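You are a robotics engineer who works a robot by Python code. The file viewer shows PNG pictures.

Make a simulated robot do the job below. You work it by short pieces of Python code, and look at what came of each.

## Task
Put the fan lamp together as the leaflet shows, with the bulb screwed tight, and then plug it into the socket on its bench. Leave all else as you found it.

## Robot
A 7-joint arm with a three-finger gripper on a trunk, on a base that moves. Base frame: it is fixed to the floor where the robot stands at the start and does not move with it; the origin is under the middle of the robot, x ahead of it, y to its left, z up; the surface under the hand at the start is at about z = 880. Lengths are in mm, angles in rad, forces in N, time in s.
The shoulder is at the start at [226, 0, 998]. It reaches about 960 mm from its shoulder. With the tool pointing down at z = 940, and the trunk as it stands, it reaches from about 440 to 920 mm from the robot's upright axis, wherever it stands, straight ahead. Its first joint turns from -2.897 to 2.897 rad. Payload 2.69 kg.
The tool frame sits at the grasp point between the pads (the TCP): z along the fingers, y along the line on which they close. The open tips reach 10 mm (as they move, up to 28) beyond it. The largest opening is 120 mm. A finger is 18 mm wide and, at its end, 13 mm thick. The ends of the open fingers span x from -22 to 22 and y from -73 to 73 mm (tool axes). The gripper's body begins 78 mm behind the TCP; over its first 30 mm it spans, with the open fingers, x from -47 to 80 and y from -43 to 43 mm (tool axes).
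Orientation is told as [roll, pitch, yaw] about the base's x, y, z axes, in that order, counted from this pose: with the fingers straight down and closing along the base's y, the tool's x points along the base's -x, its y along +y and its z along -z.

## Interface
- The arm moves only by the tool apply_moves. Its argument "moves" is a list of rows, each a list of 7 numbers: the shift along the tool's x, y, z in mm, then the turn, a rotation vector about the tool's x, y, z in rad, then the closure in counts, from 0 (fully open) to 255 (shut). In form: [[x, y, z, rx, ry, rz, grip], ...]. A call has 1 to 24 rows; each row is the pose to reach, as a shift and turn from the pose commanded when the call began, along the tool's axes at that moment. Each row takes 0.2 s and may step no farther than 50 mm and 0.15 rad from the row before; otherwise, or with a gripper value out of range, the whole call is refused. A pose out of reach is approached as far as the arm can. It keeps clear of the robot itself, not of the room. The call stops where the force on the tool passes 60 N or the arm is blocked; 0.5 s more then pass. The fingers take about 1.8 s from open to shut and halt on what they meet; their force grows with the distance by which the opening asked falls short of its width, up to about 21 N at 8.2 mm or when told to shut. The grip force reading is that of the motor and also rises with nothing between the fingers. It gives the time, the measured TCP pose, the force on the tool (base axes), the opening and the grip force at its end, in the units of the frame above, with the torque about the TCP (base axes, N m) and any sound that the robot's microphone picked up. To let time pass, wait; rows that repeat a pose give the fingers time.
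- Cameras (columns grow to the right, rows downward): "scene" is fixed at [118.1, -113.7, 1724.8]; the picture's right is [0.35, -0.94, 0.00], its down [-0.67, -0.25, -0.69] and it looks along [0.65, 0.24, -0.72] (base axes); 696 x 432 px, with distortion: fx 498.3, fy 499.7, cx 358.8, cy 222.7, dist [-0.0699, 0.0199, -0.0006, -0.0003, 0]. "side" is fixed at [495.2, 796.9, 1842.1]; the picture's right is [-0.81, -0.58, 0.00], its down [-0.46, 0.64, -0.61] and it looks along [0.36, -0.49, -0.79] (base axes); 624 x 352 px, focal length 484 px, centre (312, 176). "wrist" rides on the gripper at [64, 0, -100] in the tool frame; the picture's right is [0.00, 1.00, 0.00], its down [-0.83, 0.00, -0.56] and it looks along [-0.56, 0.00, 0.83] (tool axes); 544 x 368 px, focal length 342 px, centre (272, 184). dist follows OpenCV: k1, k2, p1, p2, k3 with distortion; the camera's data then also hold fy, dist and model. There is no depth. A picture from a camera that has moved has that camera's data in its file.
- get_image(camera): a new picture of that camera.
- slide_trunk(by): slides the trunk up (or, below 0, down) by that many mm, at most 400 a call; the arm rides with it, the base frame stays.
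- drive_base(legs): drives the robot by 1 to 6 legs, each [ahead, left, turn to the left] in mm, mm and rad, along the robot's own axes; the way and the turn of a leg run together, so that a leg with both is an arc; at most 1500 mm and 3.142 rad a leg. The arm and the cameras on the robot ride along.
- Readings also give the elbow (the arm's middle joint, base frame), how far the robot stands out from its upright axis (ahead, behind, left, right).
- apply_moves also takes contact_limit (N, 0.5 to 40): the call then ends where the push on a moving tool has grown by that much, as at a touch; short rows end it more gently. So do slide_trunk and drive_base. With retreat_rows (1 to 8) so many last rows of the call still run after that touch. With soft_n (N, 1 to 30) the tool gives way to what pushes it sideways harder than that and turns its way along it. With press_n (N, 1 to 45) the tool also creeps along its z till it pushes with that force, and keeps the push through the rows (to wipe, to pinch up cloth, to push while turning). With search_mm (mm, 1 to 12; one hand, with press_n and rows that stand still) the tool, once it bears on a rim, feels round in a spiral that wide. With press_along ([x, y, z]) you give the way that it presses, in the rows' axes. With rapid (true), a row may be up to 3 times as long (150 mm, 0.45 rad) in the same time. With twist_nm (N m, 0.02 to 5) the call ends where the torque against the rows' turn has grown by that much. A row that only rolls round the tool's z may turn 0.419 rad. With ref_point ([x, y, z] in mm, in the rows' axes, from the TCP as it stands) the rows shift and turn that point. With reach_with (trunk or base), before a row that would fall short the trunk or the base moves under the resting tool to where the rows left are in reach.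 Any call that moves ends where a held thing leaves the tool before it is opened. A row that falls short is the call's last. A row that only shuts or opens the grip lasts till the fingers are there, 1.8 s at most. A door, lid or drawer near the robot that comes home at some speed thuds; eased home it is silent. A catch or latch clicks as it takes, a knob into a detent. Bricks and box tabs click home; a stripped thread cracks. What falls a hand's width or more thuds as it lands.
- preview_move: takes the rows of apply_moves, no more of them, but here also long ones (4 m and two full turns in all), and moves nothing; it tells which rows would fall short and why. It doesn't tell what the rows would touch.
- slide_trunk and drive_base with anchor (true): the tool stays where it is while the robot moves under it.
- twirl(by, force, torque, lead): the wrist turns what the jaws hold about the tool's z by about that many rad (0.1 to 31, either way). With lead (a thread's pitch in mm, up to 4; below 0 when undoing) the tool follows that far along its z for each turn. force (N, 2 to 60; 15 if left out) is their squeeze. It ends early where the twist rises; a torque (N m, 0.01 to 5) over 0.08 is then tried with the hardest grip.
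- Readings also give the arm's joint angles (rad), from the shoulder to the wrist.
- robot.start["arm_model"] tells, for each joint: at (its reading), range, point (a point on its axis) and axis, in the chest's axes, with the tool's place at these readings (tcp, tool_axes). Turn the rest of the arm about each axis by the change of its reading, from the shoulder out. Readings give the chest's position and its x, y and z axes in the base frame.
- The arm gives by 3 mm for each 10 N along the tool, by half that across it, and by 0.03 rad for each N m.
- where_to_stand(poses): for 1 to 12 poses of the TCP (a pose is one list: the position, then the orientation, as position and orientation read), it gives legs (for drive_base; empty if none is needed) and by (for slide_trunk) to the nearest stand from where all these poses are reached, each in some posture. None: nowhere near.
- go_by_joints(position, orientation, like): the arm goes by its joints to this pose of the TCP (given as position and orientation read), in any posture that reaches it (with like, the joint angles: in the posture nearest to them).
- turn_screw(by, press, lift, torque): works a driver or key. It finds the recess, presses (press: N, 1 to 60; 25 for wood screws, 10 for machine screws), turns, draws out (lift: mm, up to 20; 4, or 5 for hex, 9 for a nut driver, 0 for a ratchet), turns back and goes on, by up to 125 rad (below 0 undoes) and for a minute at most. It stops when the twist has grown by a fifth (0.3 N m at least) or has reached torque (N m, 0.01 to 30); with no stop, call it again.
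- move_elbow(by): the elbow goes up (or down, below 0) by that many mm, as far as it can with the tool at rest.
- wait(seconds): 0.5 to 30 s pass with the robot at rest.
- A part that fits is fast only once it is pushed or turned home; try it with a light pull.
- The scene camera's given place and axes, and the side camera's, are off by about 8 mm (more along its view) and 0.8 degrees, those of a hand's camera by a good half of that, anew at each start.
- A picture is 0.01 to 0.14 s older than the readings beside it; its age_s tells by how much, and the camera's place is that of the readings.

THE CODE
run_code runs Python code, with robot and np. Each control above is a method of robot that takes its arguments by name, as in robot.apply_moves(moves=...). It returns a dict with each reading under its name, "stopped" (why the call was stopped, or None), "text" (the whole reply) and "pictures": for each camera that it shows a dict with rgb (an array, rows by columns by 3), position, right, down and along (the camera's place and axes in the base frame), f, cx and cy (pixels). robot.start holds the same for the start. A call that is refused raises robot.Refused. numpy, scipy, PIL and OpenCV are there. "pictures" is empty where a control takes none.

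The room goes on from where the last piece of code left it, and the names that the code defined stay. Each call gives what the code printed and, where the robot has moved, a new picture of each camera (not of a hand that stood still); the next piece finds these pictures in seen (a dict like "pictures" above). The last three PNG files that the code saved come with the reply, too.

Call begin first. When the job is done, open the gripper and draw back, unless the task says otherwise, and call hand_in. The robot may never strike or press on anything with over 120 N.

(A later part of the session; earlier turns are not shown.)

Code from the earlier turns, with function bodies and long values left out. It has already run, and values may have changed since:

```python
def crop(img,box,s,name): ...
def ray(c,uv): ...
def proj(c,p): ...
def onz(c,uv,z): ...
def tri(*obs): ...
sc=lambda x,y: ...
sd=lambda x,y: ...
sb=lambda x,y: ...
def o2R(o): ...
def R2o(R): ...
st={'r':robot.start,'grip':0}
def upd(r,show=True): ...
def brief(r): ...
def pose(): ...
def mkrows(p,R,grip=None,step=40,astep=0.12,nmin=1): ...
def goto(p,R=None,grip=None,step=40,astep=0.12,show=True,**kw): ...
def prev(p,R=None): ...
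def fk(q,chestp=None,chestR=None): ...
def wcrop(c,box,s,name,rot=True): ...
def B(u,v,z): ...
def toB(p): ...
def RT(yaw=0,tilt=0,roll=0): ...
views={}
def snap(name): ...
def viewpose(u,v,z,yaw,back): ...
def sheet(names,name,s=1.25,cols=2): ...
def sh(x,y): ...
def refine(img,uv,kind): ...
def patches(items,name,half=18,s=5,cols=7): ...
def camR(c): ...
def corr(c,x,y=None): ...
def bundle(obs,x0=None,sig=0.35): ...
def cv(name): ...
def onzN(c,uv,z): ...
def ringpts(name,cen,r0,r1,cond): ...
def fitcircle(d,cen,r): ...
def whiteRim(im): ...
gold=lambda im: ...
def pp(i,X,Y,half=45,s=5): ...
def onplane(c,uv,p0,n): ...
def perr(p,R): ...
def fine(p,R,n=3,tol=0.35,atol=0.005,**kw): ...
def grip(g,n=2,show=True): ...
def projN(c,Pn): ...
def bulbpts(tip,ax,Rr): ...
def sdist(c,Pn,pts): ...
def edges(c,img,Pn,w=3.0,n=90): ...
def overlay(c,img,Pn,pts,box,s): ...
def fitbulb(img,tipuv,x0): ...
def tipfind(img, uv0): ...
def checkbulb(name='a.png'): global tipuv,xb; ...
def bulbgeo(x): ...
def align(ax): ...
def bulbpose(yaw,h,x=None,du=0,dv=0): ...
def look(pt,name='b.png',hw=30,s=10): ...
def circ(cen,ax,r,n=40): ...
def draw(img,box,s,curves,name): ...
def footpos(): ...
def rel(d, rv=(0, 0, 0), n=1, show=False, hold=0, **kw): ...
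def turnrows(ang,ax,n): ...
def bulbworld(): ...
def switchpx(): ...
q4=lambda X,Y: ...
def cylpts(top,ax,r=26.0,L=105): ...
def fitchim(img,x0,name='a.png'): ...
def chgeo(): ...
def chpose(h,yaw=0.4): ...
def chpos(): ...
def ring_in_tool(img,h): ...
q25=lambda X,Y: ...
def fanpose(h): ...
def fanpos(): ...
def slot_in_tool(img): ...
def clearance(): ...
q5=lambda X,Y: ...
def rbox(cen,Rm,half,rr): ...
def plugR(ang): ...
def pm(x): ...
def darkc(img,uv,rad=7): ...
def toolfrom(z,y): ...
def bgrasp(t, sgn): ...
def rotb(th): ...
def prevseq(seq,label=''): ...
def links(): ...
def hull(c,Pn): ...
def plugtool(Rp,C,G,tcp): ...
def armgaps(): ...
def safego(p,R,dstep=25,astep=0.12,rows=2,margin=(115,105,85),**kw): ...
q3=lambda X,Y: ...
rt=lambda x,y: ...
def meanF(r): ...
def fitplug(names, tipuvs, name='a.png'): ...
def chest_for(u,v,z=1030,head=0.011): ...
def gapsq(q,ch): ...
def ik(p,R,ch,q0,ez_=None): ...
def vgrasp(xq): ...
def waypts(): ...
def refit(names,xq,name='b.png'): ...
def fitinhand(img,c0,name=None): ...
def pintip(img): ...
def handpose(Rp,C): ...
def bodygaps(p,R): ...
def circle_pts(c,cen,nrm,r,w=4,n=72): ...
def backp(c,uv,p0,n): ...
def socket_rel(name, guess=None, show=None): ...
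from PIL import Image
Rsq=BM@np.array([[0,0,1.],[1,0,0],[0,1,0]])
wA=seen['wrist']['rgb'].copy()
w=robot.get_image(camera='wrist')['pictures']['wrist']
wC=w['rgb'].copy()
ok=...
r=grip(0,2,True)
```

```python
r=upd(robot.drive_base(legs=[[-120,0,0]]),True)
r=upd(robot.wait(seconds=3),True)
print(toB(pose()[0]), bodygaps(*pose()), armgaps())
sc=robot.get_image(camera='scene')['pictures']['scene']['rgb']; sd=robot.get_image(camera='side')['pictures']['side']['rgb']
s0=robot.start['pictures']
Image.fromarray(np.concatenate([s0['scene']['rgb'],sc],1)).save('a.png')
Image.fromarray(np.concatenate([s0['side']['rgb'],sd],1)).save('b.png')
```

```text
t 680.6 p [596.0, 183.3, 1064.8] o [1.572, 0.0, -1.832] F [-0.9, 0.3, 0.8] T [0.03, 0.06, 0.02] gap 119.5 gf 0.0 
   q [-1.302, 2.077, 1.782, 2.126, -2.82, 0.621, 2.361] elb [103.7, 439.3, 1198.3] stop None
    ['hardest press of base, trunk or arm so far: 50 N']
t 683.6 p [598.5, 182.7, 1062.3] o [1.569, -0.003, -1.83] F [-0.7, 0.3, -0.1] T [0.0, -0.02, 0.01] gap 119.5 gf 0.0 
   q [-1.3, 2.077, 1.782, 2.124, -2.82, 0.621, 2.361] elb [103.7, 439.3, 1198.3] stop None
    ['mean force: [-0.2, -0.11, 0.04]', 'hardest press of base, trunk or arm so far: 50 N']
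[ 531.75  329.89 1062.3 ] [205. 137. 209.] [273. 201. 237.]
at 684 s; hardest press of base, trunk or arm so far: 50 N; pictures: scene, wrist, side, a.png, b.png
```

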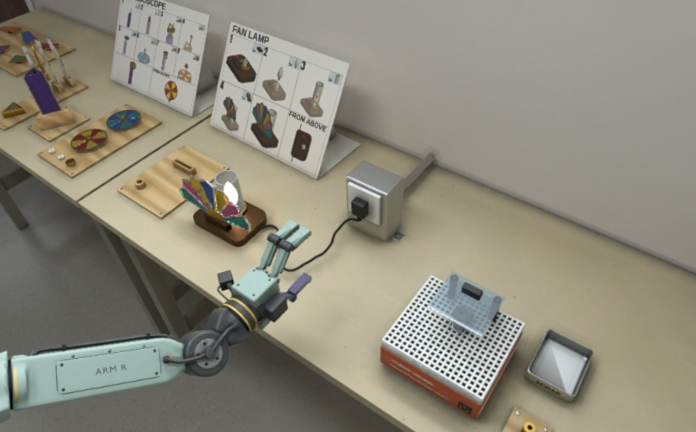

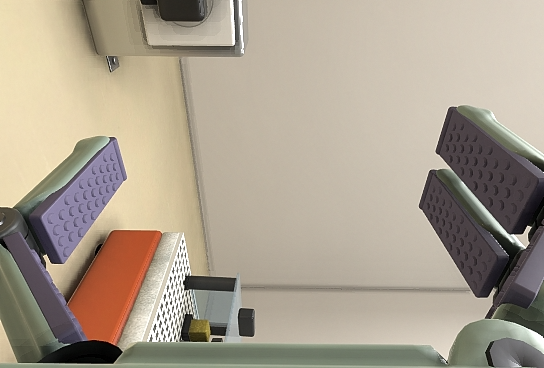

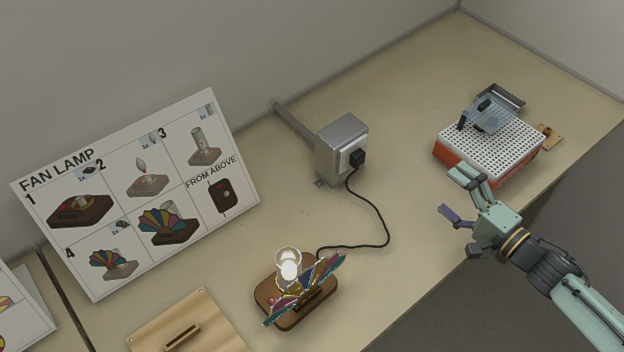

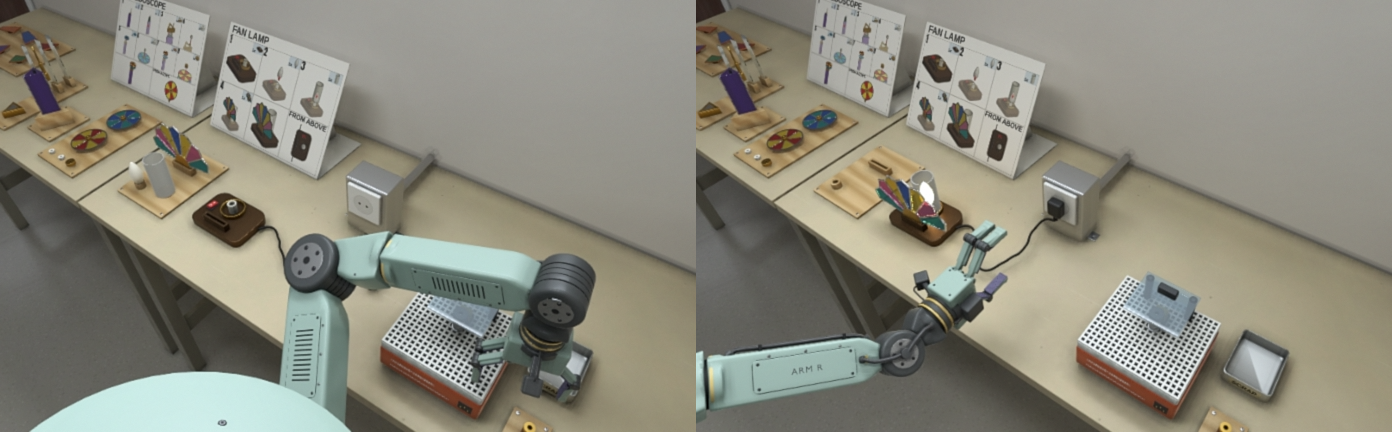

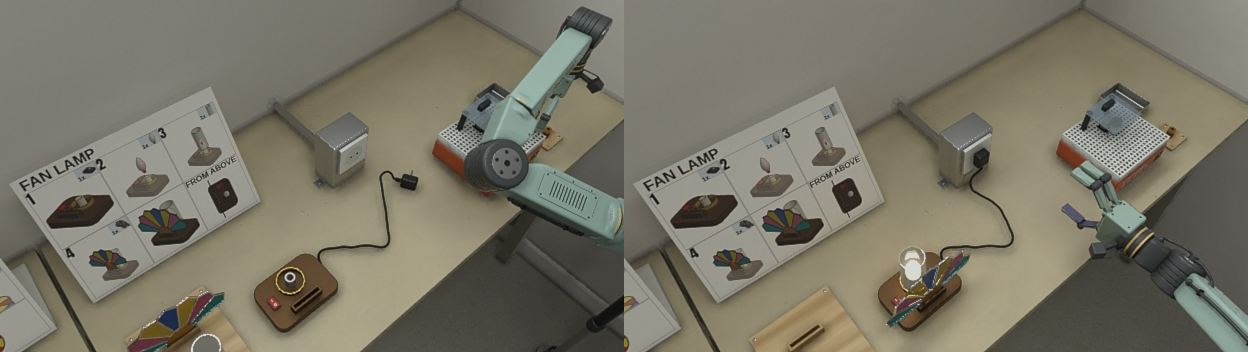

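Request:
hand_in()

```text
Handed in.
```

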